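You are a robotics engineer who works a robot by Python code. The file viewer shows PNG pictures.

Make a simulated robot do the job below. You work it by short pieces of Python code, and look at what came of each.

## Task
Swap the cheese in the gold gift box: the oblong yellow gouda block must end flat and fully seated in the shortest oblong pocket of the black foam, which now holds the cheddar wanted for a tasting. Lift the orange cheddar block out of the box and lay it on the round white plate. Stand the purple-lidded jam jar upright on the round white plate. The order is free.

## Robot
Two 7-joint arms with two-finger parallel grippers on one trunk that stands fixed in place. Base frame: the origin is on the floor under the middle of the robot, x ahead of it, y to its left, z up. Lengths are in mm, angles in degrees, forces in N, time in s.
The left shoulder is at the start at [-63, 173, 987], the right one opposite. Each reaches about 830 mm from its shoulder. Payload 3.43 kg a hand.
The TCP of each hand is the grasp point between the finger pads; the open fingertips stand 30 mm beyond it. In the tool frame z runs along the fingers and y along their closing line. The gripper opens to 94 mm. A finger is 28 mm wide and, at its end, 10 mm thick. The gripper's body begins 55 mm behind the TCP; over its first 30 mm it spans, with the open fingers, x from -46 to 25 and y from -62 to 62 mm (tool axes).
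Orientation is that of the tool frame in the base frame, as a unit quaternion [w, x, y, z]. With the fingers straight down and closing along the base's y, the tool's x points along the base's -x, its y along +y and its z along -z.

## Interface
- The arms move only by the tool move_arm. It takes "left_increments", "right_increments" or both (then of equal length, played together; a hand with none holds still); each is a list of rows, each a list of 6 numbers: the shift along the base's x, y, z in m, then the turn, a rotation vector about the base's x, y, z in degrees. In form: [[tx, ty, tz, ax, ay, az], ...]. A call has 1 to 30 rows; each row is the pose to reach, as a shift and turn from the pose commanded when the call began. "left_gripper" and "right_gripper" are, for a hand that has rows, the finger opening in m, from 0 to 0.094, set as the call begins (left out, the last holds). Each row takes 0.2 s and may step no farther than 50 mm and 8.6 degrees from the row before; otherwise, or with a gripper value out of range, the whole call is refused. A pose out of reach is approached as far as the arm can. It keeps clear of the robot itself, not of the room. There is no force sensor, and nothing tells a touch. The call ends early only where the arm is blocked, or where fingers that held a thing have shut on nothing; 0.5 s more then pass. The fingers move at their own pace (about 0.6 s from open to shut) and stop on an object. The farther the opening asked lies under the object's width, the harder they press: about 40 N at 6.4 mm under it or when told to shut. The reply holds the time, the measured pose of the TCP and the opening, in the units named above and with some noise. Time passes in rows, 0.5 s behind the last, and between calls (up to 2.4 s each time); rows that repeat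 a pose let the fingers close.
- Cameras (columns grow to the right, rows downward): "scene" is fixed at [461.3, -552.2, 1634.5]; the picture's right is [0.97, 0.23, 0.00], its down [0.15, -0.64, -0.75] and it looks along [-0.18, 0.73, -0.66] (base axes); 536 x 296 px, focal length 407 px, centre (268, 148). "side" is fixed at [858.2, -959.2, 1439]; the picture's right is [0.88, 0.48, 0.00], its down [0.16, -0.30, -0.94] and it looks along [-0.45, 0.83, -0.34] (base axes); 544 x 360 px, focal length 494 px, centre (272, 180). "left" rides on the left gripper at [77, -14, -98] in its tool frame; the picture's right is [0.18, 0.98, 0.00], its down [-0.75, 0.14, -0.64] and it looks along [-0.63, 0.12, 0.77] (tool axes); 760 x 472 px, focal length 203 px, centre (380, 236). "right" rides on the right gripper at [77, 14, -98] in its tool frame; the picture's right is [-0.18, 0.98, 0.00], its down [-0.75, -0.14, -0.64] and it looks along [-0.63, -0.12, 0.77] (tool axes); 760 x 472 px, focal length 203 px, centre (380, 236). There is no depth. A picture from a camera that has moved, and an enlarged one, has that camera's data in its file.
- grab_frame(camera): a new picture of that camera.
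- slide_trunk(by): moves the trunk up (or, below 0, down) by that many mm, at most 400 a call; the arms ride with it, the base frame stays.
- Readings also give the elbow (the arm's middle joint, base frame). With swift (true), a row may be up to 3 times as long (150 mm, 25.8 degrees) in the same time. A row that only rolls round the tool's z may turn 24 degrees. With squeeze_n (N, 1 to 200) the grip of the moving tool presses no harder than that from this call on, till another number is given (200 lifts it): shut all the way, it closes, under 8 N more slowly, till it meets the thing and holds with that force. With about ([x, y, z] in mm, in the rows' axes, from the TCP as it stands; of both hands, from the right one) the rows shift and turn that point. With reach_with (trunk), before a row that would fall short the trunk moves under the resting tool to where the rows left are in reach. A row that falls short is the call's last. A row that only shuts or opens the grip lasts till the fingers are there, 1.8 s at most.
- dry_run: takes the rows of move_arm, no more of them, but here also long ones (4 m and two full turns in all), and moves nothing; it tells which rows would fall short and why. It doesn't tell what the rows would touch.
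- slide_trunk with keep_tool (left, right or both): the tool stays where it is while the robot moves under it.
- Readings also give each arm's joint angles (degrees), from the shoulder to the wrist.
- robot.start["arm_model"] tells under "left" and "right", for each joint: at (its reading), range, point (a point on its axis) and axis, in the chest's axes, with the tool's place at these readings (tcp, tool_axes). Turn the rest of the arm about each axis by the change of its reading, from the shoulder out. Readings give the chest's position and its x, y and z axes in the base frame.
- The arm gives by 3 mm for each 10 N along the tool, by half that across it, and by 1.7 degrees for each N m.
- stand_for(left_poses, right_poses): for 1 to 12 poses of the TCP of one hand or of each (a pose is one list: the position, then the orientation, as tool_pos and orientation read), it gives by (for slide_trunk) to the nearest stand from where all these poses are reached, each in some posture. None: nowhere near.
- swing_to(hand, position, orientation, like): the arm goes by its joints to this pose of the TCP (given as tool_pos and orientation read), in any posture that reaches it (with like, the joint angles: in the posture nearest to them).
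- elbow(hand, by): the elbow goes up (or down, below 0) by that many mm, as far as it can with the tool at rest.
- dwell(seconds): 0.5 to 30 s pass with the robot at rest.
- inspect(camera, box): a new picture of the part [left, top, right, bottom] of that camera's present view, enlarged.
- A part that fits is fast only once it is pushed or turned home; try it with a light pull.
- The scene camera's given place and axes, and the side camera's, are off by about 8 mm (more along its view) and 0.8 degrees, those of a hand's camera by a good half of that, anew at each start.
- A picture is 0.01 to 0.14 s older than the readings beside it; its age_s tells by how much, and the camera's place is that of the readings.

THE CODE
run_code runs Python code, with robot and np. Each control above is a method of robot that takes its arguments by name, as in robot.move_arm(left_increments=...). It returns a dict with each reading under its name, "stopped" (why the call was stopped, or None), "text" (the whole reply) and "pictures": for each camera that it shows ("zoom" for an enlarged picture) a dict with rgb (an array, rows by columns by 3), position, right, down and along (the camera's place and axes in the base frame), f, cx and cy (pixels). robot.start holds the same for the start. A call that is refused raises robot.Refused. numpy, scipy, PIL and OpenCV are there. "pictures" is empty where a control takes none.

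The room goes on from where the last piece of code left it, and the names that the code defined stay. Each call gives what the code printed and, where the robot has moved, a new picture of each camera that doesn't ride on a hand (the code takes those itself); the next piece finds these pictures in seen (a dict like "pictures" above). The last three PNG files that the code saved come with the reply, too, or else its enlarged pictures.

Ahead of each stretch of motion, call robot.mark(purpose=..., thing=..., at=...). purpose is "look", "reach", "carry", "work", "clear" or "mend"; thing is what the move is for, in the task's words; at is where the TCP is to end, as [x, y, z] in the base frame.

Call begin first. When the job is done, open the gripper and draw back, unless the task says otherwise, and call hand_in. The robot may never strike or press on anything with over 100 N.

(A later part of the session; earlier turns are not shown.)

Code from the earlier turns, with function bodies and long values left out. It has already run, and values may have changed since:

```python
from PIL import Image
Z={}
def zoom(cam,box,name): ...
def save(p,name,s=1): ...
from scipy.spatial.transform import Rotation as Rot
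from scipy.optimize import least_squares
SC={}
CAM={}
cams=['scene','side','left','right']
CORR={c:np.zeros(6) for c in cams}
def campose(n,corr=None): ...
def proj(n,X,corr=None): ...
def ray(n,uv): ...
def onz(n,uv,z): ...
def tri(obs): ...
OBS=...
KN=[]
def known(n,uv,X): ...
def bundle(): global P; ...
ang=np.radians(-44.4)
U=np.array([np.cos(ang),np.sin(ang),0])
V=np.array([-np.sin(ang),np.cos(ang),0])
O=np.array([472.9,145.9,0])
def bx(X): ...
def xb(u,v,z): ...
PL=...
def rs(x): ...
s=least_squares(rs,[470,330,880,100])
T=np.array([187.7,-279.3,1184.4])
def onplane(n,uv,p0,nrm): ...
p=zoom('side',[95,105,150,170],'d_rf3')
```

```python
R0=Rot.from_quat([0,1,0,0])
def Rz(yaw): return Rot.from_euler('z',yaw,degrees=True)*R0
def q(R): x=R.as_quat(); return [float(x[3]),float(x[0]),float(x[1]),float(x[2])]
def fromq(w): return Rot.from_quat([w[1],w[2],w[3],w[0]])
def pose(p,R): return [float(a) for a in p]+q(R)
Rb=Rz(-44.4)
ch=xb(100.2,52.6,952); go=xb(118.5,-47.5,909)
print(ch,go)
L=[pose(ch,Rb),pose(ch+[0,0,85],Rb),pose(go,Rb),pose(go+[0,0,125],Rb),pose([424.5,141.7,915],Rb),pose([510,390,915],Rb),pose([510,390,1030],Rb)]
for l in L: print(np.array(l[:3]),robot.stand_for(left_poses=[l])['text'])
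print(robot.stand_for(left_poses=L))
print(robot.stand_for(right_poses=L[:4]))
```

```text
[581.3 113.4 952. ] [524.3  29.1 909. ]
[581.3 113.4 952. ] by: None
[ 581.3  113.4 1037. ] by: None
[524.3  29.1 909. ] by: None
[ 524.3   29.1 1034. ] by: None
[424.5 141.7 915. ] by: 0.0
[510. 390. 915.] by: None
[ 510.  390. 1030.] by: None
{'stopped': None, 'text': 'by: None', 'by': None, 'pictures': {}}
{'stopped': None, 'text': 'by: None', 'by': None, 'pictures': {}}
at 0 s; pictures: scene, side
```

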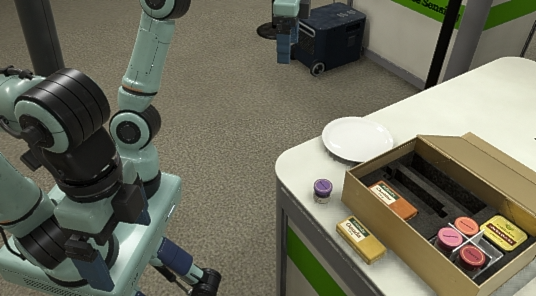

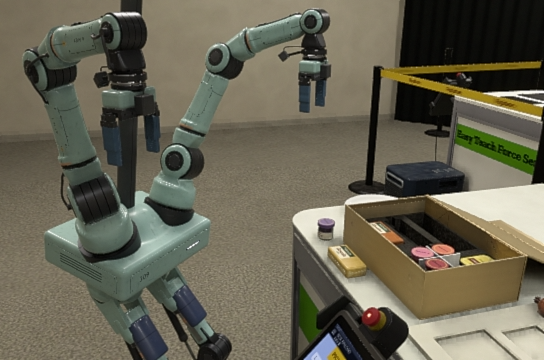

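```python
def Rt(yaw,tilt,side=0):
    # tilt about tool y: fingers lean toward tool -x (away from the camera side)
    return Rz(yaw)*Rot.from_euler('y',-tilt,degrees=True)*Rot.from_euler('x',side,degrees=True)
print(Rt(-44.4,20).as_matrix().round(2).tolist())
for nm,p in (('ch',ch),('ch up',ch+[0,0,80]),('go',go),('go up',go+[0,0,125]),('plate',np.array([510,390,915]))):
    print(nm,[(t,robot.stand_for(left_poses=[pose(p,Rt(-44.4,t))])['by']) for t in (0,5,10,15,20,25,30,40)])
```

```text
[[-0.67, 0.7, 0.24], [0.66, 0.71, -0.24], [-0.34, -0.0, -0.94]]
ch [(0, None), (5, None), (10, None), (15, None), (20, None), (25, None), (30, 0.0), (40, 0.0)]
ch up [(0, None), (5, None), (10, None), (15, None), (20, None), (25, None), (30, None), (40, 0.0)]
go [(0, None), (5, None), (10, 0.0), (15, 0.0), (20, 0.0), (25, 0.0), (30, 0.0), (40, 0.0)]
go up [(0, None), (5, None), (10, None), (15, None), (20, None), (25, 0.0), (30, 0.0), (40, 0.0)]
plate [(0, None), (5, None), (10, None), (15, None), (20, None), (25, 0.0), (30, 0.0), (40, 0.0)]
at 0 s; pictures: scene, side
```

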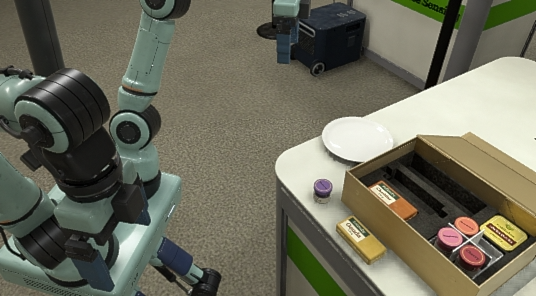

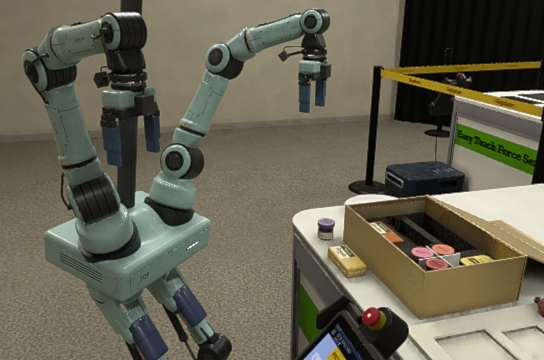

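```python
AM=robot.start['arm_model']; S=robot.start
def fk(qd,hand='left',st=None,allp=False):
    st=st or S; m=AM[hand]; R=np.eye(3); t=np.zeros(3); pts=[]
    for a,a0,pt,ax in zip(qd,m['at'],m['point'],m['axis']):
        pt=np.array(pt); ax=np.array(ax)/np.linalg.norm(ax); pts.append(R@pt+t)
        Ri=Rot.from_rotvec(ax*np.radians(a-a0)).as_matrix(); t=t+R@(pt-Ri@pt); R=R@Ri
    C=np.array(st['chest axes']).T; c=np.array(st['chest position'])
    p=C@(R@np.array(m['tcp'])+t)+c; Rr=C@R@np.array(m['tool_axes']).T
    if allp: return p,Rr,[C@x+c for x in pts]
    return p,Rr
def ik(p,R,q0=None,hand='left',st=None):
    m=AM[hand]; q0=np.array(m['at'] if q0 is None else q0,float); lo,hi=np.array(m['range']).T
    def r(x):
        a,b=fk(x,hand,st); return np.r_[a-p,3*np.degrees((Rot.from_matrix(b)*R.inv()).as_rotvec()),0.01*(x-q0)]
    s=least_squares(r,np.clip(q0,lo+1e-3,hi-1e-3),bounds=(lo,hi)); return s.x,np.linalg.norm(s.fun[:6])
print(fk(S['left_joint angles'],allp=True))
for nm,p in (('ch',ch),('ch up',ch+[0,0,80]),('go',go)):
    for t in (0,10,15,20,25,30):
        R=Rt(-44.4,t); tip=p-[0,0,30]; pp=tip-R.apply([0,0,30])
        print(nm,t,pp,*ik(pp,R))
def inc(p,R,p0,Rc): return list((np.array(p)-p0)/1000)+list(np.degrees((R*Rc.inv()).as_rotvec()))
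p0=np.array(S['left_tool_pos']); Rc=fromq(S['left_orientation'])
for t in (0,10,15,20,25):
    R=Rt(-44.4,t); pp=ch-[0,0,30]-R.apply([0,0,30])
    print(t,robot.dry_run(left_increments=[inc(pp,R,p0,Rc)])['text'])
```

```text
(array([ 300.4,  306.7, 1191.9]), array([[-1., -0., -0.],
       [-0.,  1., -0.],
       [ 0., -0., -1.]]), [array([-86.4, 119.1, 840.5]), array([-63.5, 173.3, 987.3]), array([ -47.2,  206.8, 1076.5]), array([  25.8,  280.6, 1280.1]), array([ 106.8,  297.7, 1338.9]), array([ 300.5,  306.7, 1396.9]), array([ 300.5,  306.7, 1327. ])])
ch 0 [581.3 113.4 952. ] [-13.   63.2   7.3  13.1 -29.   91.7 -35.8] 29.490192915507766
ch 10 [577.6 117.  951.5] [-10.2  62.4  11.3  13.1 -26.1  89.1 -37.2] 9.263748254141166
ch 15 [575.7 118.8 951. ] [ -7.3  58.9  16.5  20.1 -27.   84.5 -36.3] 0.03207845100391958
ch 20 [574.  120.6 950.2] [ -1.6  50.   21.3  39.5 -27.   71.7 -33.1] 0.004212945398158084
ch 25 [572.2 122.2 949.2] [  2.8  45.6  24.3  49.6 -25.5  62.8 -32.8] 0.002012647624330583
ch 30 [570.6 123.9 948. ] [  7.2  42.5  27.2  57.4 -23.7  54.9 -33.8] 0.0025440475025767136
ch up 0 [ 581.3  113.4 1032. ] [-15.8  56.8   7.7  13.1 -30.3  94.5 -35.6] 46.01346429848394
ch up 10 [ 577.6  117.  1031.5] [-13.2  55.9  10.3  13.1 -25.9  91.9 -36.4] 25.79186241476683
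ch up 15 [ 575.7  118.8 1031. ] [-11.7  55.5  12.4  13.1 -24.3  90.6 -37. ] 15.69476214999914
ch up 20 [ 574.   120.6 1030.2] [-10.   55.3  15.2  13.1 -23.3  89.3 -37.8] 5.660330190361477
ch up 25 [ 572.2  122.2 1029.2] [ -4.5  47.7  21.7  29.8 -23.9  79.1 -35.2] 0.00929792182983904
ch up 30 [ 570.6  123.9 1028. ] [  1.1  41.7  25.6  43.5 -22.1  68.5 -34.4] 0.002576437049023426
go 0 [524.3  29.1 909. ] [-17.3  62.2  13.2  28.6 -33.5  89.5 -22.3] 0.013280833130990674
go 10 [520.6  32.7 908.5] [-10.1  49.5  19.1  54.6 -34.1  69.8 -16.4] 0.0014304204478562186
go 15 [518.8  34.5 908. ] [ -6.9  45.5  21.   62.8 -33.9  61.5 -15.4] 0.0015764332091525678
go 20 [517.   36.2 907.2] [ -3.7  42.3  22.6  69.8 -33.4  53.5 -15.1] 0.002468757297692819
go 25 [515.3  37.9 906.2] [ -0.5  39.7  24.1  75.9 -32.8  45.6 -15.4] 0.0033297853349592956
go 30 [513.6  39.5 905. ] [  2.7  37.6  25.6  81.4 -32.1  37.9 -16.2] 0.004103253517942186
0 left hand would fall short: row 1 (row 1: the arm is stretched; short by 91.0 mm and 10.0 degrees; no clear posture reaches the last pose from here; it does with the tool turned by [0.0, -30.0, 0.0] degrees about the base axes; with reach_with the robot looks for a place from which the rows are in reach)
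10 left hand would fall short: row 1 (row 1: the arm is stretched; short by 31.0 mm and 3.0 degrees; the last pose is in reach with the trunk moved by 50.0 mm; with reach_with the robot looks for a place from which the rows are in reach)
15 every row is in reach
20 every row is in reach
25 every row is in reach
at 0 s; pictures: scene, side
```

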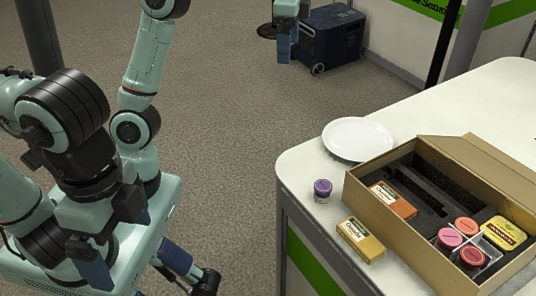

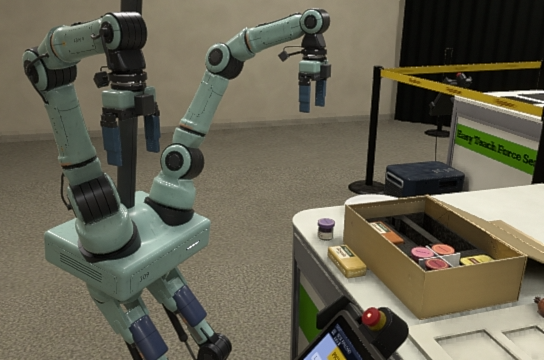

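```python
import re
def probe(pp,R):
    t=robot.dry_run(left_increments=[inc(pp,R,p0,Rc)])['text']
    if 'every row' in t: return 0
    m=re.search(r'trunk moved by (-?[\d.]+)',t); return float(m.group(1)) if m else None
sh=np.array([-63.5,173.3,987.3])
for dz in (0,30):
  for t in (4,6,8,10,12,14,16,18):
    R=Rt(-44.4,t); pp=ch-[0,0,30-dz]-R.apply([0,0,30]); w=pp-R.apply([0,0,205])
    print(dz,t,probe(pp,R),w-sh,np.linalg.norm(w-sh).round(1))
```

```text
0 4 50.0 [633.1 -48.5 169.1] 657.1
0 6 50.0 [627.2 -42.7 168.4] 650.9
0 8 50.0 [621.4 -37.  167.4] 644.6
0 10 50.0 [615.6 -31.4 166.1] 638.4
0 12 50.0 [609.9 -25.7 164.6] 632.2
0 14 0 [604.2 -20.1 162.7] 626.0
0 16 0 [598.5 -14.6 160.6] 619.9
0 18 0 [592.9  -9.1 158.2] 613.7
30 4 None [633.1 -48.5 199.1] 665.4
30 6 50.0 [627.2 -42.7 198.4] 659.3
30 8 50.0 [621.4 -37.  197.4] 653.1
30 10 50.0 [615.6 -31.4 196.1] 646.9
30 12 50.0 [609.9 -25.7 194.6] 640.7
30 14 50.0 [604.2 -20.1 192.7] 634.5
30 16 50.0 [598.5 -14.6 190.6] 628.3
30 18 0 [592.9  -9.1 188.2] 622.1
at 0 s; pictures: scene, side
```

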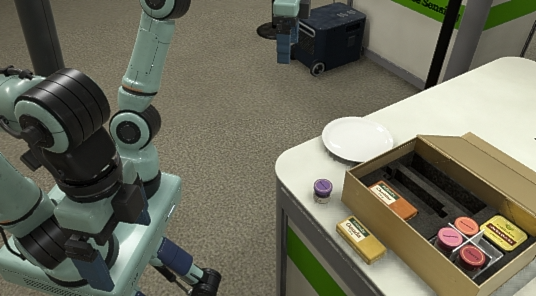

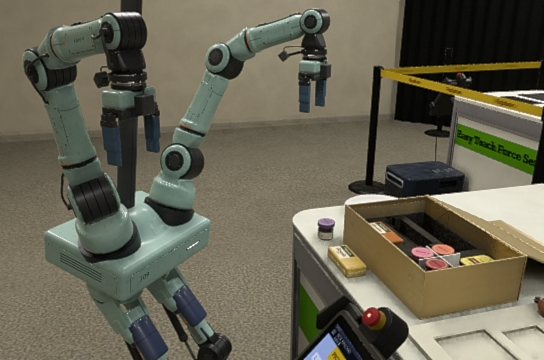

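```python
robot.mark(purpose='reach',thing='orange cheddar block',at=[float(x) for x in ch])
S=robot.slide_trunk(by=70); print(S['text'])
print(fk(S['left_joint angles'],allp=True))
p0=np.array(S['left_tool_pos']); Rc=fromq(S['left_orientation'])
for dz in (0,30,80):
  for t in (0,4,6,8,10,12,16):
    R=Rt(-44.4,t); pp=ch-[0,0,30-dz]-R.apply([0,0,30])
    print(dz,t,probe(pp,R),*ik(pp,R))
```

```text
t: 1.6
left_tool_pos: [297.5, 305.1, 1261.8]
left_orientation: [0.0, 0.0, 1.0, 0.0]
left_finger_gap: 93.8
left_joint angles: [4.9, -3.0, 8.4, 75.6, -20.4, 103.6, -2.6]
left_elbow: [19.6, 280.5, 1365.0]
right_tool_pos: [185.5, -280.0, 1254.0]
right_orientation: [0.0, 0.0, 1.0, 0.0]
right_finger_gap: 94.1
right_joint angles: [14.1, -24.5, 14.6, 97.9, -14.3, 101.1, -4.7]
right_elbow: [-97.1, -246.6, 1368.9]
trunk travel left (down, up): [-335.0, 0.0]
chest position: [-52.1, 0.4, 1062.6]
chest axes: [[0.9977, 0.0, -0.0678], [0.0, 1.0, 0.0], [0.0678, 0.0, 0.9977]]
(array([ 297.7,  307.1, 1261.5]), array([[-1., -0.,  0.],
       [-0.,  1.,  0.],
       [-0.,  0., -1.]]), [array([-32.2, 119.6, 912.4]), array([ -22.2,  173.8, 1060.6]), array([ -21. ,  206.6, 1151.6]), array([  17.1,  281.5, 1364. ]), array([ 101.1,  297.8, 1418.8]), array([ 297.6,  307. , 1466.5]), array([ 297.6,  307. , 1396.6])])
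0 0 0 [ -6.   64.1  13.8  33.7 -33.   84.4 -29.1] 0.008909799653710809
0 4 0 [ -3.1  59.   16.2  44.1 -33.   76.7 -27. ] 0.0038839694794506182
0 6 0 [ -1.8  56.9  17.2  48.1 -32.8  73.3 -26.4] 0.00274635049221562
0 8 0 [ -0.4  55.2  18.   51.8 -32.6  70.  -26. ] 0.002015577201578284
0 10 0 [  0.9  53.5  18.9  55.1 -32.3  66.9 -25.7] 0.0016276924523554108
0 12 0 [  2.2  52.1  19.7  58.2 -32.   63.8 -25.6] 0.0015550014588841187
0 16 0 [  4.9  49.5  21.3  63.7 -31.4  57.8 -25.7] 0.001981713390767172
30 0 0 [ -7.9  64.6  13.1  27.  -32.2  89.9 -31.1] 0.01570127215312788
30 4 0 [ -4.7  58.2  16.   40.  -32.2  81.2 -28.1] 0.005329244490372408
30 6 0 [ -3.2  55.9  17.1  44.6 -32.   77.6 -27.4] 0.003670763916066679
30 8 0 [ -1.8  54.   18.1  48.6 -31.8  74.2 -26.8] 0.0025997869173703405
30 10 0 [ -0.4  52.2  19.   52.2 -31.4  71.  -26.5] 0.0019161001093701909
30 12 0 [  0.9  50.6  19.9  55.5 -31.1  67.8 -26.3] 0.0015721148030973032
30 16 0 [  3.7  47.8  21.5  61.4 -30.2  61.7 -26.3] 0.0017247707394452006
80 0 None [-11.5  66.8   9.4  13.1 -29.7  99.2 -35.2] 4.931094856783118
80 4 0 [ -8.3  59.8  14.5  27.4 -30.9  91.2 -31.5] 0.014779704384205792
80 6 0 [ -6.4  56.2  16.2  34.7 -30.8  86.5 -29.9] 0.007881579207745001
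80 8 0 [ -4.8  53.5  17.6  40.1 -30.5  82.6 -28.8] 0.005101182091281762
80 10 0 [ -3.3  51.3  18.7  44.7 -30.2  78.9 -28.2] 0.003498526583121488
80 12 0 [ -1.8  49.3  19.7  48.6 -29.7  75.5 -27.7] 0.0024645659038093413
80 16 0 [  1.2  46.   21.5  55.5 -28.7  69.1 -27.4] 0.0015317932866186193
at 2 s; pictures: scene, side
```

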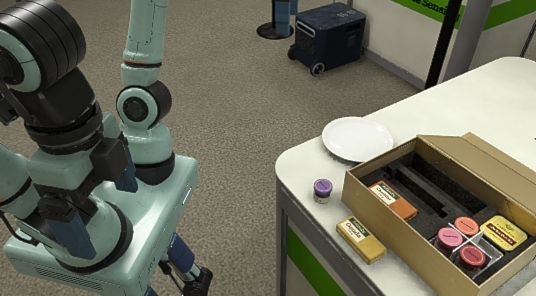

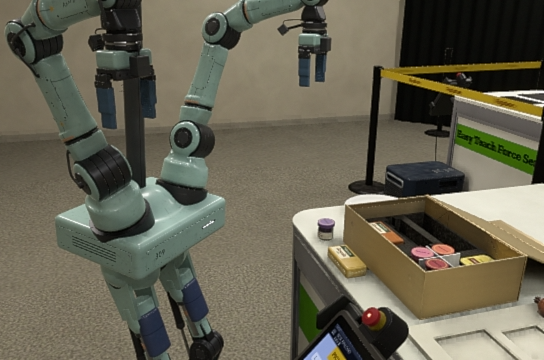

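```python
from scipy.spatial.transform import Slerp
from scipy.ndimage import uniform_filter1d
CP=np.array(S['left_tool_pos']); CR=fromq(S['left_orientation'])
def plan(wps,step=35,rstep=6.5,blend=30,endslow=None):
    ps=[CP]+[np.array(w[0],float) for w in wps]; Rs=[CR]+[w[1] for w in wps]
    sp=[w[2] if len(w)>2 else step for w in wps]
    d=[max(np.linalg.norm(b-a)/s,np.degrees((rb*ra.inv()).magnitude())/rstep,1e-3) for a,b,ra,rb,s in zip(ps,ps[1:],Rs,Rs[1:],sp)]
    T=np.r_[0,np.cumsum(d)]; X=np.array([np.r_[p-CP,np.degrees((R*CR.inv()).as_rotvec())] for p,R in zip(ps,Rs)])
    w=1.6; n=int(np.ceil(T[-1]+w)); ts=np.arange(1,n+1)*(T[-1]+w)/n
    rows=np.array([[np.interp(t-np.linspace(0,w,33),T,X[:,j]).mean() for j in range(6)] for t in ts])
    rows[:,:3]/=1000; return rows
def go(wps,grip=None,dry=False,hold=0,**kw):
    global CP,CR,S
    rows=plan(wps); rows=np.vstack([rows]+[rows[-1:]]*hold)
    d=robot.dry_run(left_increments=rows.tolist())['text']
    if dry or 'every row' not in d:
        print(len(rows),d)
        for r in rows: print(CP+r[:3]*1000,bx(CP+r[:3]*1000),r[3:])
        return
    if grip is not None: kw['left_gripper']=grip/1000
    S=robot.move_arm(left_increments=rows.tolist(),**kw)
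    CP=np.array(wps[-1][0],float); CR=wps[-1][1]; report(len(rows))
def report(n=None):
    m=np.array(S['left_tool_pos'])
    print('rows',n,'stopped',S['stopped'],'t',S['t'],'pos',m,'box',bx(m),'err',m-CP,'rot err',np.degrees((fromq(S['left_orientation'])*CR.inv()).as_rotvec()),'gap',S['left_finger_gap'],'q',S['left_joint angles'],'chest',S['chest position'])
def snap(cam,name,box=None,show=True):
    if box is None: p=robot.grab_frame(camera=cam)['pictures'][cam]; Z[name]=p
    else: p=zoom(cam,box,name)
    CAM[name]=cam; SC[name]=2 if cam in('scene','side') else 1.5
    if show: save(p,name,SC[name])
    return p
CH=xb(100.2,52.6,952); GO=xb(118.5,-47.5,909)
robot.mark(purpose='reach',thing='orange cheddar block',at=CH.tolist())
go([(xb(90,52.6,1020),Rt(-44.4,3),42)],grip=62)
print(S['pictures'].keys())
snap('left','L1'); snap('left','L1z',[250,100,530,310]);
```

```text
rows 12 stopped None t 4.5 pos [ 576.8  119.2 1021.2] box [  92.9   53.6 1021.2] err [ 2.8 -1.3  1.2] rot err [0.2 0.2 0.4] gap 62.1 q [-7.3, 57.9, 13.7, 32.9, -30.7, 88.7, -30.3] chest [-50.3, -0.6, 1062.3]
dict_keys([])
at 4 s; pictures: scene, side, L1.png, L1z.png
```

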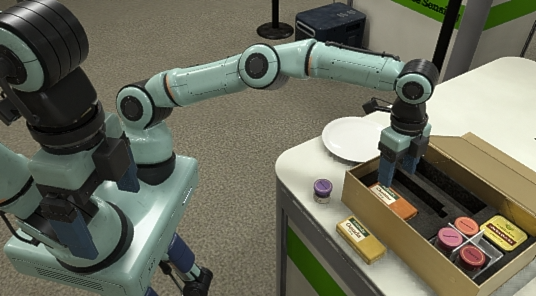

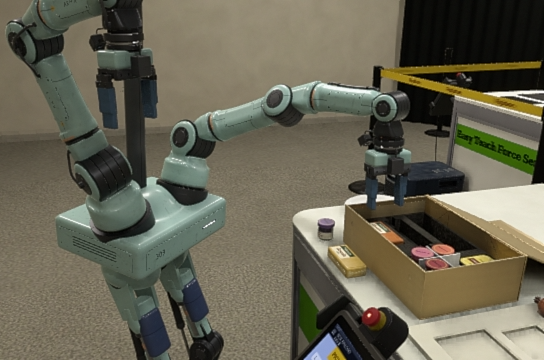

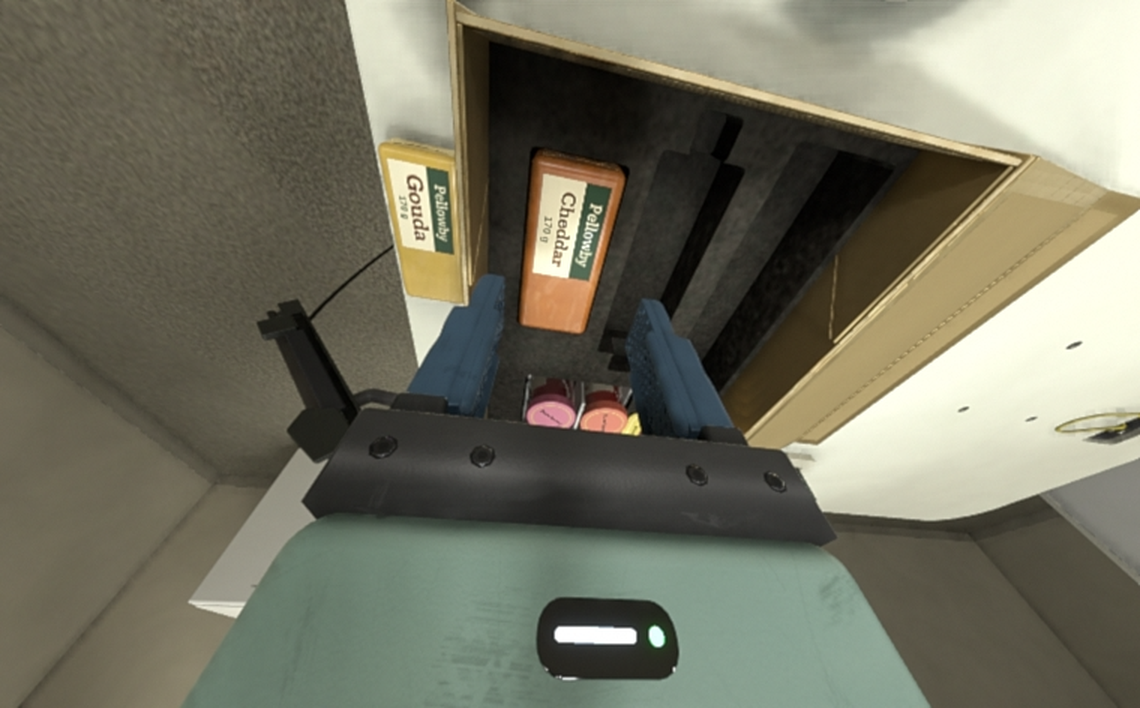

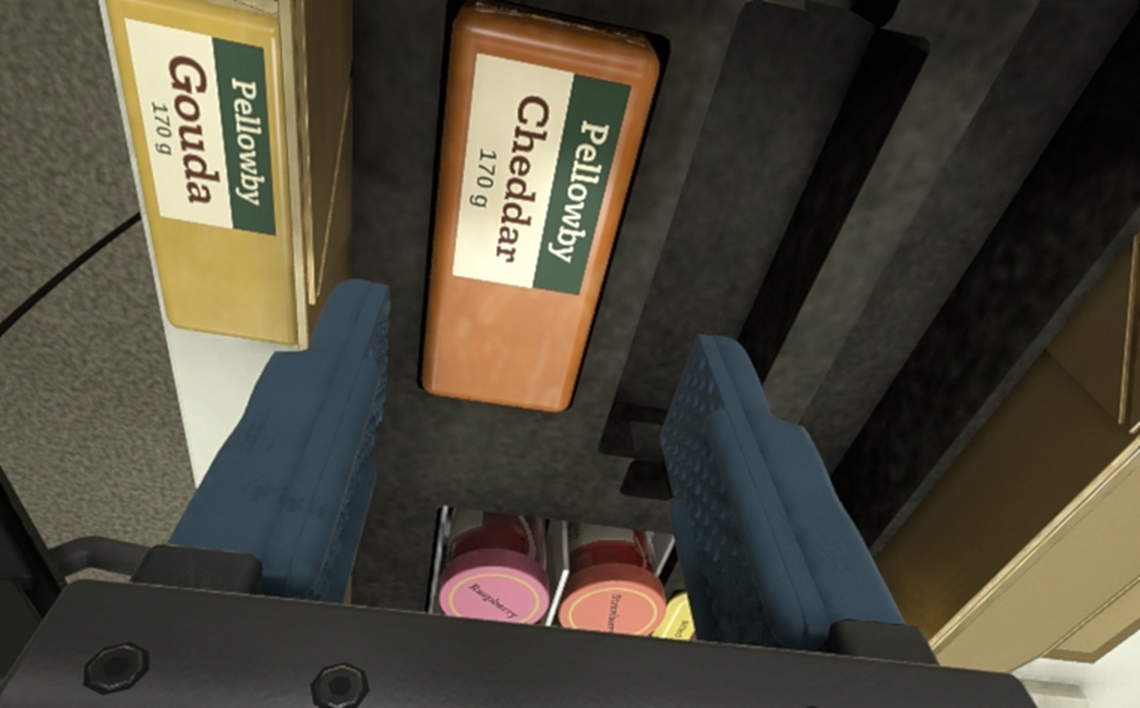

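```python
print(robot.grab_frame(camera='left')['text'])
def tool_from_cam(n):
    a=Z['L0']; Rt0=fromq(robot.start['left_orientation']).as_matrix(); Rc0=np.array([a['right'],a['down'],a['along']]).T
    Rtc=Rt0.T@Rc0; ttc=Rt0.T@(a['position']-robot.start['left_tool_pos'])
    b=Z[n]; Rc1=np.array([b['right'],b['down'],b['along']]).T; R=Rc1@Rtc.T
    return b['position']-R@ttc,R
for n in('L1','L1z'): print(tool_from_cam(n)[0],Z[n]['position'])
snap('scene','s1',[350,150,450,225]); snap('side','d1',[350,180,440,250]); snap('left','L1y',[300,85,460,235]);
```

```text
taken
[ 576.3  120.5 1019.9] [ 509.2  167.  1114.3]
[ 576.3  120.5 1019.9] [ 509.2  167.  1114.3]
at 4 s; pictures: s1.png, d1.png, L1y.png
```

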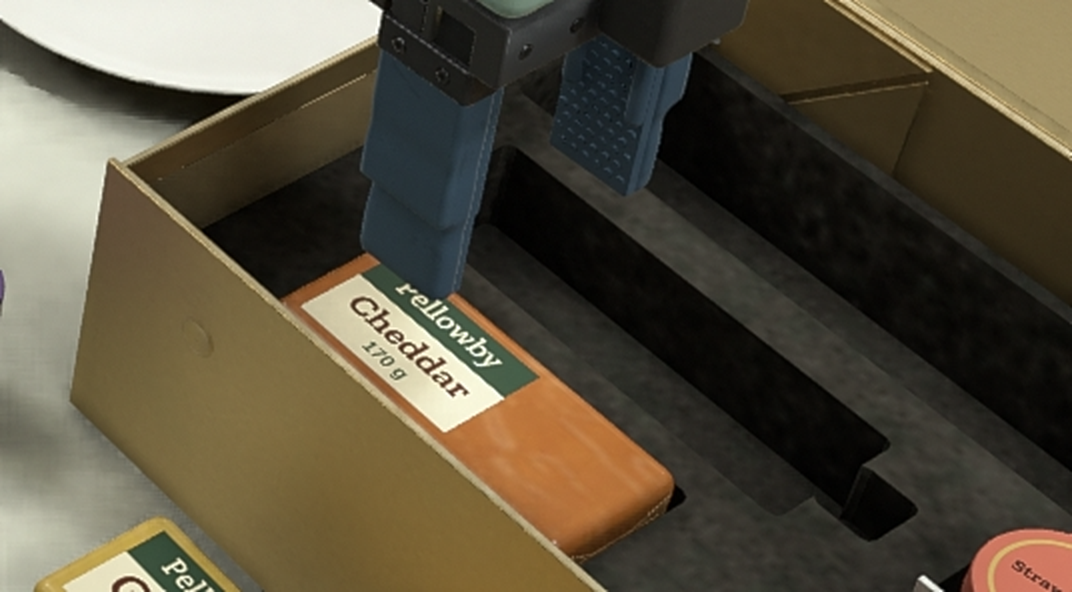

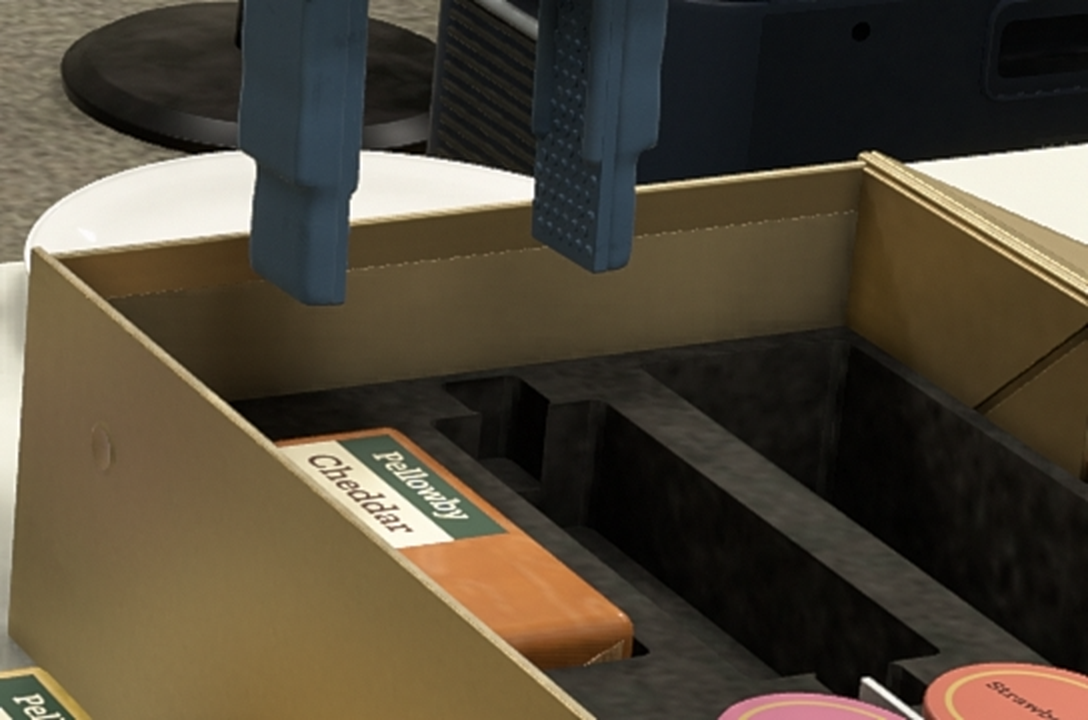

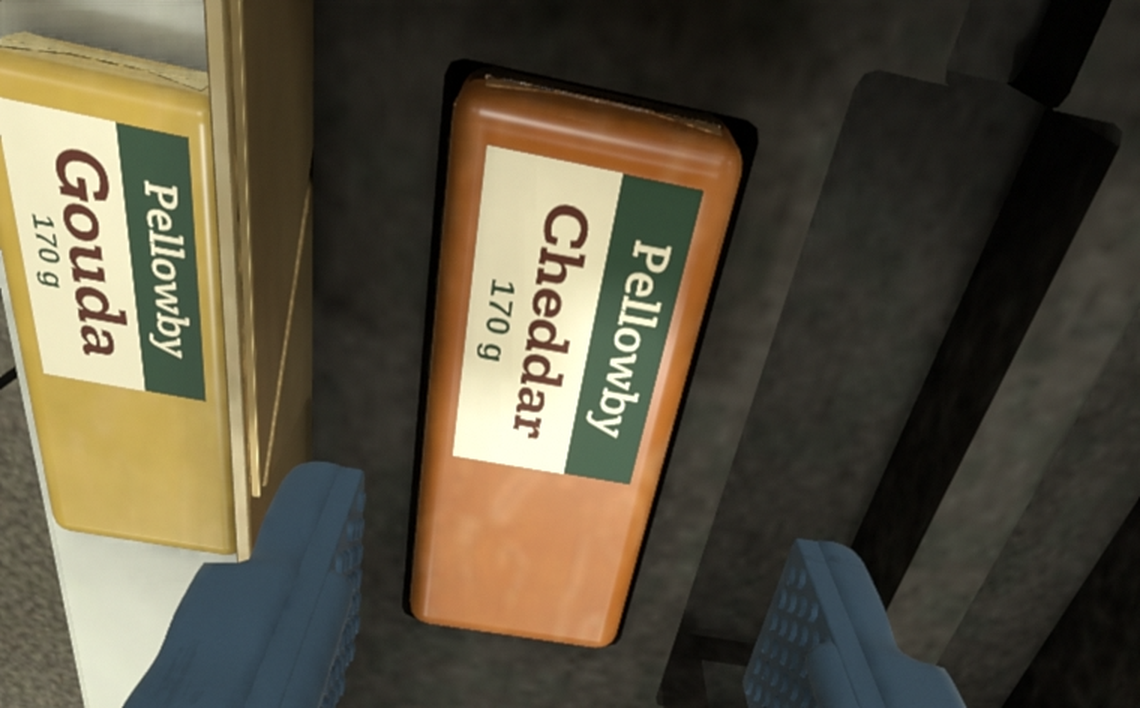

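```python
OBS['cA']={'s_ch':(284,286),'L1y':(487,145)}
OBS['cD']={'s_ch':(439,421),'L1y':(453,456)}
OBS['cB']['L1y']=(703,190); OBS['cC']['L1y']=(630,484); OBS['cE']['L1y']=(623,173); OBS['cF']['L1y']=(564,474)
OBS['gB']['L1y']=(188,138); OBS['gC']['L1y']=(205,401); OBS['gD']['L1y']=(44,373); OBS['gA']['L1z']=(125,19)
OBS['rasp']['L1z']=(494,601)
OBS['bFRt']['L1y']=(241,560)
tp,tR=tool_from_cam('L1y'); print(tp,bx(tp))
def tl(x,y,z): return tp+tR@np.array([x,y,z])
known('s1',(589,170),tl(0,31.5,30)); known('d1',(564,255),tl(0,31.5,30)); known('d1',(279,287),tl(0,-40.5,30)); known('s1',(398,273),tl(0,-40.5,30))
bundle()
for k in P: print(k,bx(P[k]))
print('fingertip proj',proj('L1y',[tl(14,31,30),tl(14,-31,30),tl(-14,31,30)]))
zf=P['cC'][2]-8.2
for uv in [(445,80),(425,330),(403,600),(470,59),(600,87),(740,118),(757,140),(690,390),(621,635)]: print('pocket',bx(onz('L1y',uv,zf)))
print(bx(tri({'s_ch':(508,113),'d_ch':(607,226),'L1y':(1119,128)})), bx(tri({'s_ch':(389,176),'d_ch':(412,252),'L1y':(866,72)})),bx(tri({'s_ch':(697,492),'d_ch':(667,522)})))
for uv in [(452,130),(432,370),(412,600),(742,165),(680,400),(616,630),(430,623),(595,647)]: print('cheddar',bx(onz('L1y',uv,zf+5)))
for uv in [(205,0),(222,300),(236,550),(241,0),(252,300),(260,490)]: print('rim',bx(onz('L1y',uv,965)))
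```

```text
[ 576.3  120.5 1019.9] [  91.6   54.2 1019.9]
  res gA s_g [-3.4  7.2]
  res gA d_g [  1.5 -13.2]
  res gA l_g [ -1.7 -10.6]
  res gA L1z [8.1 3.9]
  res gB s_g [0.8 7.7]
  res gB d_g [  0.5 -12.4]
  res gB l_g [  1.3 -13.1]
  res gB r_g [ 2.3 -3. ]
  res gB L1y [5.1 8.3]
  res gC s_g [17.8  7.3]
  res gC d_g [ 14.5 -16.7]
  res gC l_g [ -6.5 -16. ]
  res gC L1y [ -7.3 -18.1]
  res gD s_g [16.  9.]
  res gD d_g [ 11.5 -16.3]
  res gD l_g [ -7.7 -13.5]
  res gD L1y [ -1.6 -15.7]
  res jar s_g [-10.    9.7]
  res jar d_g [-2.5 -4.8]
  res jar l_g [ 6.4 10.3]
  res jar r_g [-1.   2.9]
  res bFLt s_ch [-0.  -3.3]
  res bFLt r_g [-2.7 -2.2]
  res bFLb s_g [-6.2 14.7]
  res bFLb d_g [ 8.2 -9.2]
  res bFLb r_g [ 4.2 -0.2]
  res bBLt s_p [ 3.5 -7.2]
  res bBLt d_b [10.  -8.6]
  res bBLt l_g [ -7.7 -31. ]
  res bBLt r_g [0.7 4.8]
  res bFRt s_b [-120.7  -23.3]
  res bFRt d_b [-33.7  92. ]
  res bFRt L1y [108.1 201.6]
  res mag d_ch [ 3.  -6.8]
  res mag r_g [-2.1 -4.7]
  res mag2 s_b [ 7.4 -7.2]
  res mag2 d_b [-9.5  7.8]
  res cB s_ch [-7.5 -3.9]
  res cB d_ch [11.3  1.9]
  res cB L1y [-6.1  0.3]
  res cC s_ch [16.  -4.3]
  res cC d_ch [ 15.  -10.1]
  res cC L1y [-29.6 -31.2]
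  res cE s_ch [-8.8 -1.5]
  res cE d_ch [4.8 1.9]
  res cE L1y [1.1 5.4]
  res cF s_ch [15.5 -1.3]
  res cF d_ch [11.8 -9.8]
  res cF L1y [-24.3 -27.7]
  res cross s_b [ 5.5 -5.8]
  res cross d_b [-6.9  6.5]
  res rasp s_b [ 37.3 -13.2]
  res rasp d_b [  0.7 -18.9]
  res rasp L1z [-39.4 -58. ]
  res straw s_b [ 4.4 -4.7]
  res straw d_b [-5.4  5.2]
  res cA s_ch [-12.2   1.3]
  res cA L1y [ 8.2 10.3]
  res cD s_ch [16.2 -5.2]
  res cD L1y [-14.8 -17.5]
  known d_lf [-61.9  47.7]
  known d_lf [-45.5  36. ]
  known s_lf [-17.6  20. ]
  known d_rf [ 2.6 -4.9]
  known d_rf [ 15.  -15.8]
  known s_rf [-33.1   2.1]
  known s1 [56.6 22.7]
  known d1 [ -2.1 -16.8]
  known d1 [  9.9 -12.5]
  known s1 [67.3 23.7]
scene [-53.08, 86.28, 75.03, 6.12, 3.02, 2.08]
side [-43.66, 56.82, 12.31, 3.1, 2.39, 0.91]
left [6.7, -27.73, -55.23, -3.01, 4.93, 1.84]
right [4.07, -15.65, -6.86, 1.18, 1.49, 0.4]
gA [459.   81.5 876.5] [0.5 0.8 0.8]
gB [487.7 109.3 874.9] [0.5 0.9 0.8]
gC [530.3  65.4 874.1] [0.5 0.9 0.8]
gD [502.3  37.1 874.8] [0.5 0.8 0.8]
jar [411.7 174.9 900.7] [0.5 0.9 0.8]
bFLt [463.  179.3 954.8] [0.5 1.3 0.9]
bFLb [460.3 183.  850. ] [0.6 1.3 1. ]
bBLt [639.8 355.5 955.3] [0.7 1.5 0.9]
bFRt [689.4 -17.9 858.9] [0.6 1.  0.9]
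mag [491.9 145.5 920.2] [0.5 1.1 0.8]
mag2 [668.8 -34.1 893.4] [0.7 1.3 1.2]
cB [549.  206.5 909.3] [0.5 1.1 0.8]
cC [591.6 157.  912.1] [0.5 1.1 0.8]
cE [537.9 194.2 910.1] [0.5 1.1 0.8]
cF [580.9 144.8 912.4] [0.5 1.  0.8]
cross [714.9  58.7 908. ] [0.7 1.6 1.2]
rasp [681.5  44.3 929.5] [0.6 1.1 0.9]
straw [716.6  93.8 911.7] [0.7 1.7 1.3]
cA [518.9 173.5 911.5] [0.5 1.  1. ]
cD [563.1 125.5 915.5] [0.5 1.  0.9]
gA [ 35.1 -55.7 876.5]
gB [ 36.2 -15.8 874.9]
gC [ 97.4 -17.3 874.1]
gD [ 97.1 -57.2 874.8]
jar [-64.  -22.1 900.7]
bFLt [-30.4  16.9 954.8]
bFLb [-34.9  17.7 850. ]
bBLt [-27.4 266.5 955.3]
bFRt [269.3  34.4 858.9]
mag [ 13.9  13.1 920.2]
mag2 [265.9   8.5 893.4]
cB [ 12.   96.6 909.3]
cC [ 77.1  90.9 912.1]
cE [ 12.7  80.  910.1]
cF [ 77.9  74.8 912.4]
cross [233.9 107.  908. ]
rasp [220.1  73.4 929.5]
straw [210.6 133.3 911.7]
cA [ 13.6  51.9 911.5]
cD [ 78.7  48.6 915.5]
fingertip proj [[608.4 651.6]
 [299.8 614.6]
 [578.2 746.3]]
pocket [  4.1  40.  903.9]
pocket [ 56.9  42.3 903.9]
pocket [141.5  45.8 903.9]
pocket [ -0.6  44.4 903.9]
pocket [ -1.4  71.6 903.9]
pocket [ -2.2 102.7 903.9]
pocket [  1.  107.8 903.9]
pocket [ 59.5 111.6 903.9]
pocket [144.4 115.9 903.9]
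[-16.9 184.2 897.3] [-13.6 127.2 898.9] [121.8  97.7 895.5]
cheddar [ 11.5  42.5 908.9]
cheddar [ 64.3  45.  908.9]
cheddar [137.   48.2 908.9]
cheddar [  5.2 104.8 908.9]
cheddar [ 60.4 108.2 908.9]
cheddar [138.5 112.1 908.9]
cheddar [145.   54.6 908.9]
cheddar [146.5 107.2 908.9]
rim [-11.9   4.5 965. ]
rim [ 31.    5.9 965. ]
rim [ 84.2   7.5 965. ]
rim [-13.    9.4 965. ]
rim [ 30.   10.8 965. ]
rim [ 68.4  12.3 965. ]
at 4 s; pictures: none, as the robot has not moved
```

```python
del OBS['bFRt']['L1y']
for c in cams: CORR[c]=np.zeros(6)
bundle()
for k in P: print(k,bx(P[k]))
print('fingertip proj',proj('L1y',[tl(14,31,30),tl(14,-31,30),tl(-14,31,30)]))
zf=P['cC'][2]-8.2
for uv in [(445,80),(425,330),(403,600),(470,59),(600,87),(740,118),(757,140),(690,390),(621,635)]: print('pocket',bx(onz('L1y',uv,zf)))
print(bx(tri({'s_ch':(508,113),'d_ch':(607,226),'L1y':(1119,128)})), bx(tri({'s_ch':(389,176),'d_ch':(412,252),'L1y':(866,72)})),bx(tri({'s_ch':(697,492),'d_ch':(667,522)})))
for uv in [(452,130),(432,370),(412,600),(742,165),(680,400),(616,630),(430,623),(595,647)]: print('cheddar',bx(onz('L1y',uv,zf+5)))
for uv in [(205,0),(222,300),(236,550),(241,0),(252,300),(260,490)]: print('rim',bx(onz('L1y',uv,965)))
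```

```text
res gA d_g [2.6 0.5]
  known d_lf [-0.3 -0.2]
  known d_lf [ 2. -1.]
  known s_lf [ 0.4 -1.4]
  known d_rf [-3.1  0.6]
  known d_rf [0.9 1.2]
  known s_rf [1.8 0.4]
  known s1 [-2.1  0.9]
  known d1 [-3.1 -0.9]
  known d1 [1.6 0.8]
  known s1 [-0.3  1.4]
scene [-2.39, 7.43, 15.31, -0.01, -0.32, 0.74]
side [2.36, 6.27, 0.92, 0.47, 0.12, -0.34]
left [-0.85, -2.56, 0.51, 0.48, -0.09, 0.56]
right [-2.51, -1.66, 0.15, -0.09, 0.26, -0.5]
gA [473.9  50.  886.8] [0.5 0.8 0.8]
gB [500.6  76.4 886.2] [0.5 0.8 0.8]
gC [541.2  35.8 886.3] [0.5 0.8 0.8]
gD [514.9   9.  886.4] [0.5 0.8 0.8]
jar [422.4 141.5 907.6] [0.5 0.9 0.8]
bFLt [471.  145.8 963.9] [0.5 1.2 1. ]
bFLb [470.3 144.9 859.9] [0.6 1.2 1. ]
bBLt [634.4 310.1 962.5] [0.6 1.3 1. ]
bFRt [ 722.7 -100.7  964. ] [0.8 1.3 1.3]
mag [502.1 113.  931.4] [0.5 1.1 0.9]
mag2 [689.3 -69.6 930.8] [0.7 1.3 1.3]
cB [557.1 161.1 927.5] [0.5 1.  0.8]
cC [598.3 120.9 927.8] [0.5 1.  0.8]
cE [547.3 151.1 927.7] [0.5 1.  0.8]
cF [588.6 110.6 927.7] [0.5 1.  0.8]
cross [728.   23.1 941.3] [0.7 1.5 1.3]
rasp [691.8  21.9 942.1] [0.6 1.  0.9]
straw [727.5  57.7 942.5] [0.7 1.6 1.3]
cA [530.8 134.2 927.8] [0.5 0.9 1. ]
cD [572.3  93.8 927.9] [0.5 0.9 1. ]
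gA [ 67.8 -67.8 886.8]
gB [ 68.4 -30.3 886.2]
gC [125.8 -30.8 886.3]
gD [125.8 -68.4 886.4]
jar [-33.1 -38.5 907.6]
bFLt [ -1.3  -1.4 963.9]
bFLb [ -1.1  -2.5 859.9]
bBLt [  0.5 230.3 962.5]
bFRt [351.   -1.5 964. ]
mag [ 43.9  -3.1 931.4]
mag2 [305.4  -2.6 930.8]
cB [ 49.6  69.8 927.5]
cC [107.   69.9 927.8]
cE [ 49.6  55.8 927.7]
cF [107.3  55.7 927.7]
cross [268.2  90.7 941.3]
rasp [243.1  64.6 942.1]
straw [243.6 115.1 942.5]
cA [ 49.5  32.1 927.8]
cD [107.5  32.3 927.9]
fingertip proj [[791.2 537.2]
 [369.1 468.9]
 [736.9 684. ]]
pocket [ 43.   23.6 919.6]
pocket [ 85.7  23.7 919.6]
pocket [152.3  23.7 919.6]
pocket [ 39.2  27.4 919.6]
pocket [ 39.2  49.6 919.6]
pocket [ 39.2  74.4 919.6]
pocket [ 41.9  78.4 919.6]
pocket [ 88.   78.8 919.6]
pocket [153.1  78.5 919.6]
[ 28.9 140.5 919.4] [ 28.9  93.6 919.2] [156.8  77.8 919.2]
cheddar [ 49.1  25.8 924.6]
cheddar [ 91.4  26.1 924.6]
cheddar [148.2  26.2 924.6]
cheddar [ 45.2  76.  924.6]
cheddar [ 88.4  76.3 924.6]
cheddar [148.1  76.  924.6]
cheddar [154.3  31.  924.6]
cheddar [154.2  72.  924.6]
rim [ 32.2  -2.7 965. ]
rim [ 68.9  -2.8 965. ]
rim [113.2  -2.8 965. ]
rim [ 31.4   1.7 965. ]
rim [ 68.1   1.6 965. ]
rim [100.1   1.8 965. ]
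at 4 s; pictures: none, as the robot has not moved
```

```python
CP=CP+np.array([2.3,0,0])
CH=xb(98.5,51.1,950.0)
robot.mark(purpose='reach',thing='orange cheddar block',at=CH.tolist())
Rc_=Rt(-44.5,0)
go([(xb(98.5,51.1,995),Rc_,18),(CH,Rc_,12)],grip=59)
snap('left','L2',[270,100,490,290]); tp,tR=tool_from_cam('L2'); print(bx(tp),np.degrees((Rot.from_matrix(tR)*CR.inv()).as_rotvec()))
snap('side','d2',[350,200,440,260]); snap('scene','s2',[345,155,455,225]);
```

```text
rows 7 stopped None t 6.3 pos [579.6 115.6 950.1] box [ 97.4  53.  950.1] err [0.6 2.1 0.1] rot err [ 0.1 -0.  -0. ] gap 59.0 q [-6.0, 62.5, 12.1, 36.8, -31.5, 82.5, -28.9] chest [-50.3, -0.6, 1062.4]
[ 97.8  52.6 950.1] [ 0.2  0.1 -0.1]
at 6 s; pictures: scene, side, L2.png, d2.png, s2.png
```

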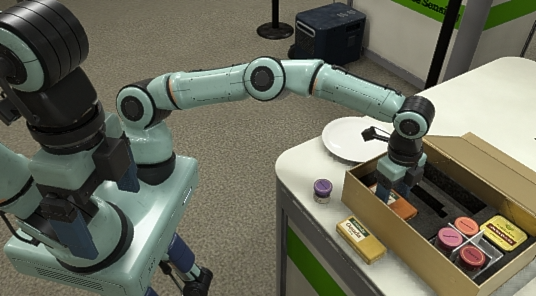

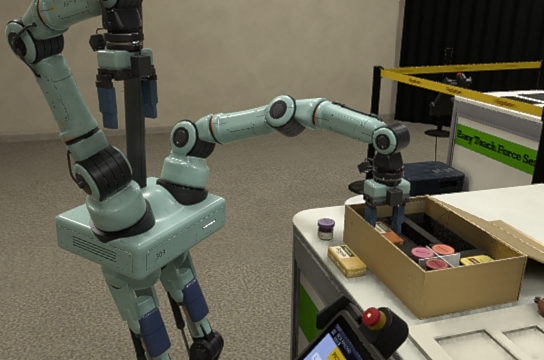

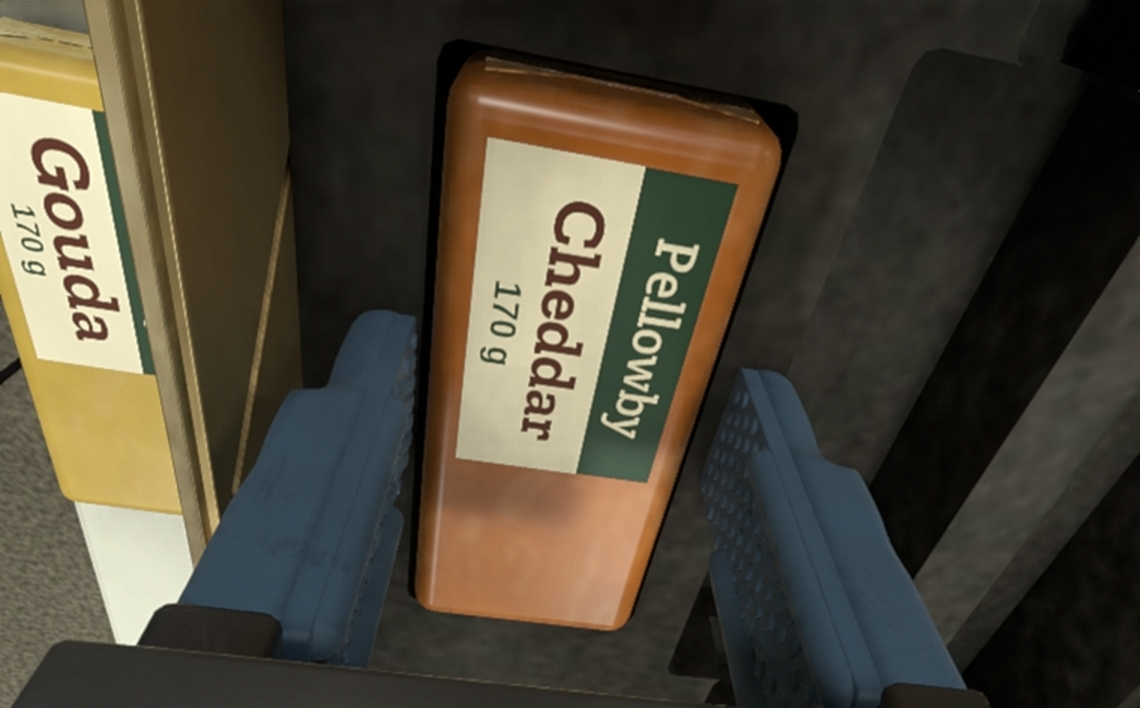

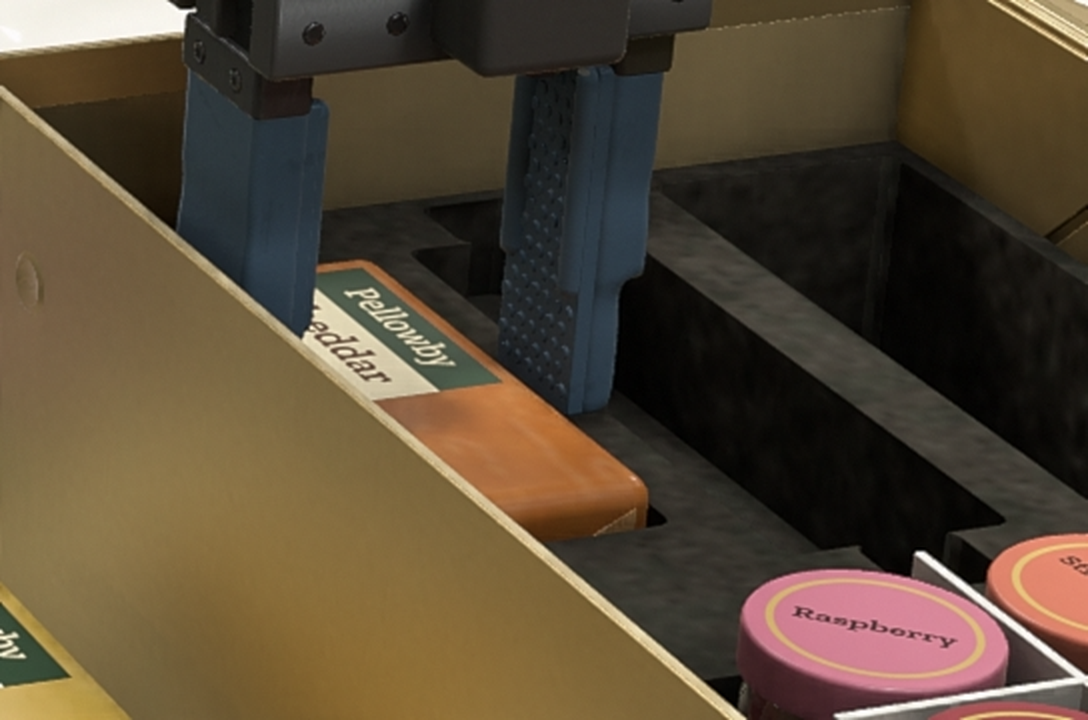

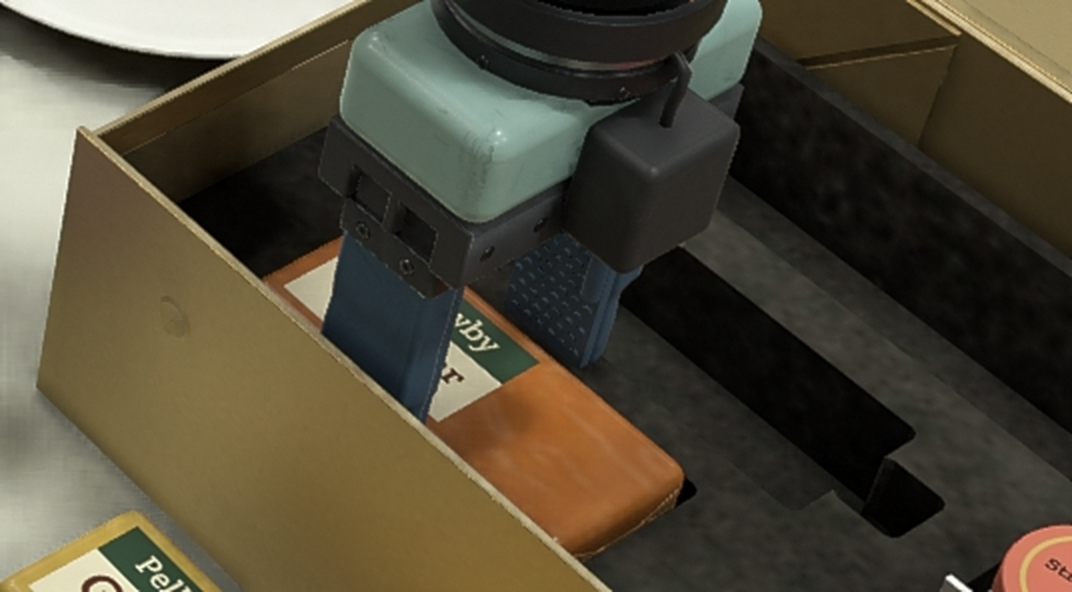

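```python
print('tip corner',bx(tri({'d2':(571,415),'s2':(585,368)})))
print('outer corner',bx(tri({'d2':(608,409),'s2':(600,359)})))
print([ (k,proj('L2',P[k])) for k in('cA','cB','cC','cD')])
for uv in [(439,55),(408,585),(797,118),(632,620),(600,68)]: print('pocket',bx(onz('L2',uv,919.3)))
s=least_squares(rs,[470,330,880,100]); print('plate',s.x,np.array(rs(s.x))); PLATE=s.x
for uv in [(307,445),(478,650),(495,657),(665,631)]: print('g bottom d',bx(onz('d_g',uv,860)))
print('table edge', bx(tri({'s_g':(456,189),'d_g':(453,305),'r_g':(308,286)})))
import cv2
for n,sc in(('s_p',2),('l_g',1.5),('r_g',1.5)):
    g=cv2.GaussianBlur(Z[n]['rgb'].astype(np.float32).mean(2),(0,0),1.2)
    c=(proj(n,[PLATE[0],PLATE[1],868])/sc).astype(int); m=g[c[1],c[0]]
    im=np.clip((g-m)*9+150,0,255).astype(np.uint8); im=cv2.cvtColor(cv2.resize(im,None,fx=sc,fy=sc),cv2.COLOR_GRAY2RGB)
    for r,z,col in((60,866,(255,0,0)),(75,866,(0,160,0))):
        for a in np.radians(np.arange(0,360,10)):
            cv2.circle(im,tuple(int(x) for x in proj(n,[PLATE[0]+r*np.cos(a),PLATE[1]+r*np.sin(a),z])),2,col,-1)
    Image.fromarray(im).save('pl_'+n+'.png')
```

```text
tip corner [111.4  84.  920.5]
outer corner [110.9  91.6 919.9]
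[('cA', array([487.5, 131.2])), ('cB', array([738. , 178.5])), ('cC', array([647.4, 479.9])), ('cD', array([456. , 455.8]))]
pocket [ 42.7  23.7 919.3]
pocket [153.3  23.7 919.3]
pocket [ 41.6  78.1 919.3]
pocket [156.4  78.9 919.3]
pocket [ 40.2  47.1 919.3]
plate [491.2 373.2 880.4  99.1] [-0.3  1.1  1.2  0.8  0.8  1.1  0.3  0.6  1.1  0.3 -0.  -0.4 -1.2 -0.2 -0.2 -0.2  0.4  0.7  0.2 -2.6 -2.4  0.7  1.6 -1.4  1.7 -3.9  2.4  0.8  0.4
 -2.  -2.8  0.4 -0.7 -1.6  1.7  1.6]
g bottom d [ 62.2 -72.1 860. ]
g bottom d [166.6 -73.2 860. ]
g bottom d [170.6 -70.7 860. ]
g bottom d [171.1 -27.1 860. ]
table edge [ -1.1  -2.5 860.1]
at 6 s; pictures: pl_s_p.png, pl_l_g.png, pl_r_g.png
```

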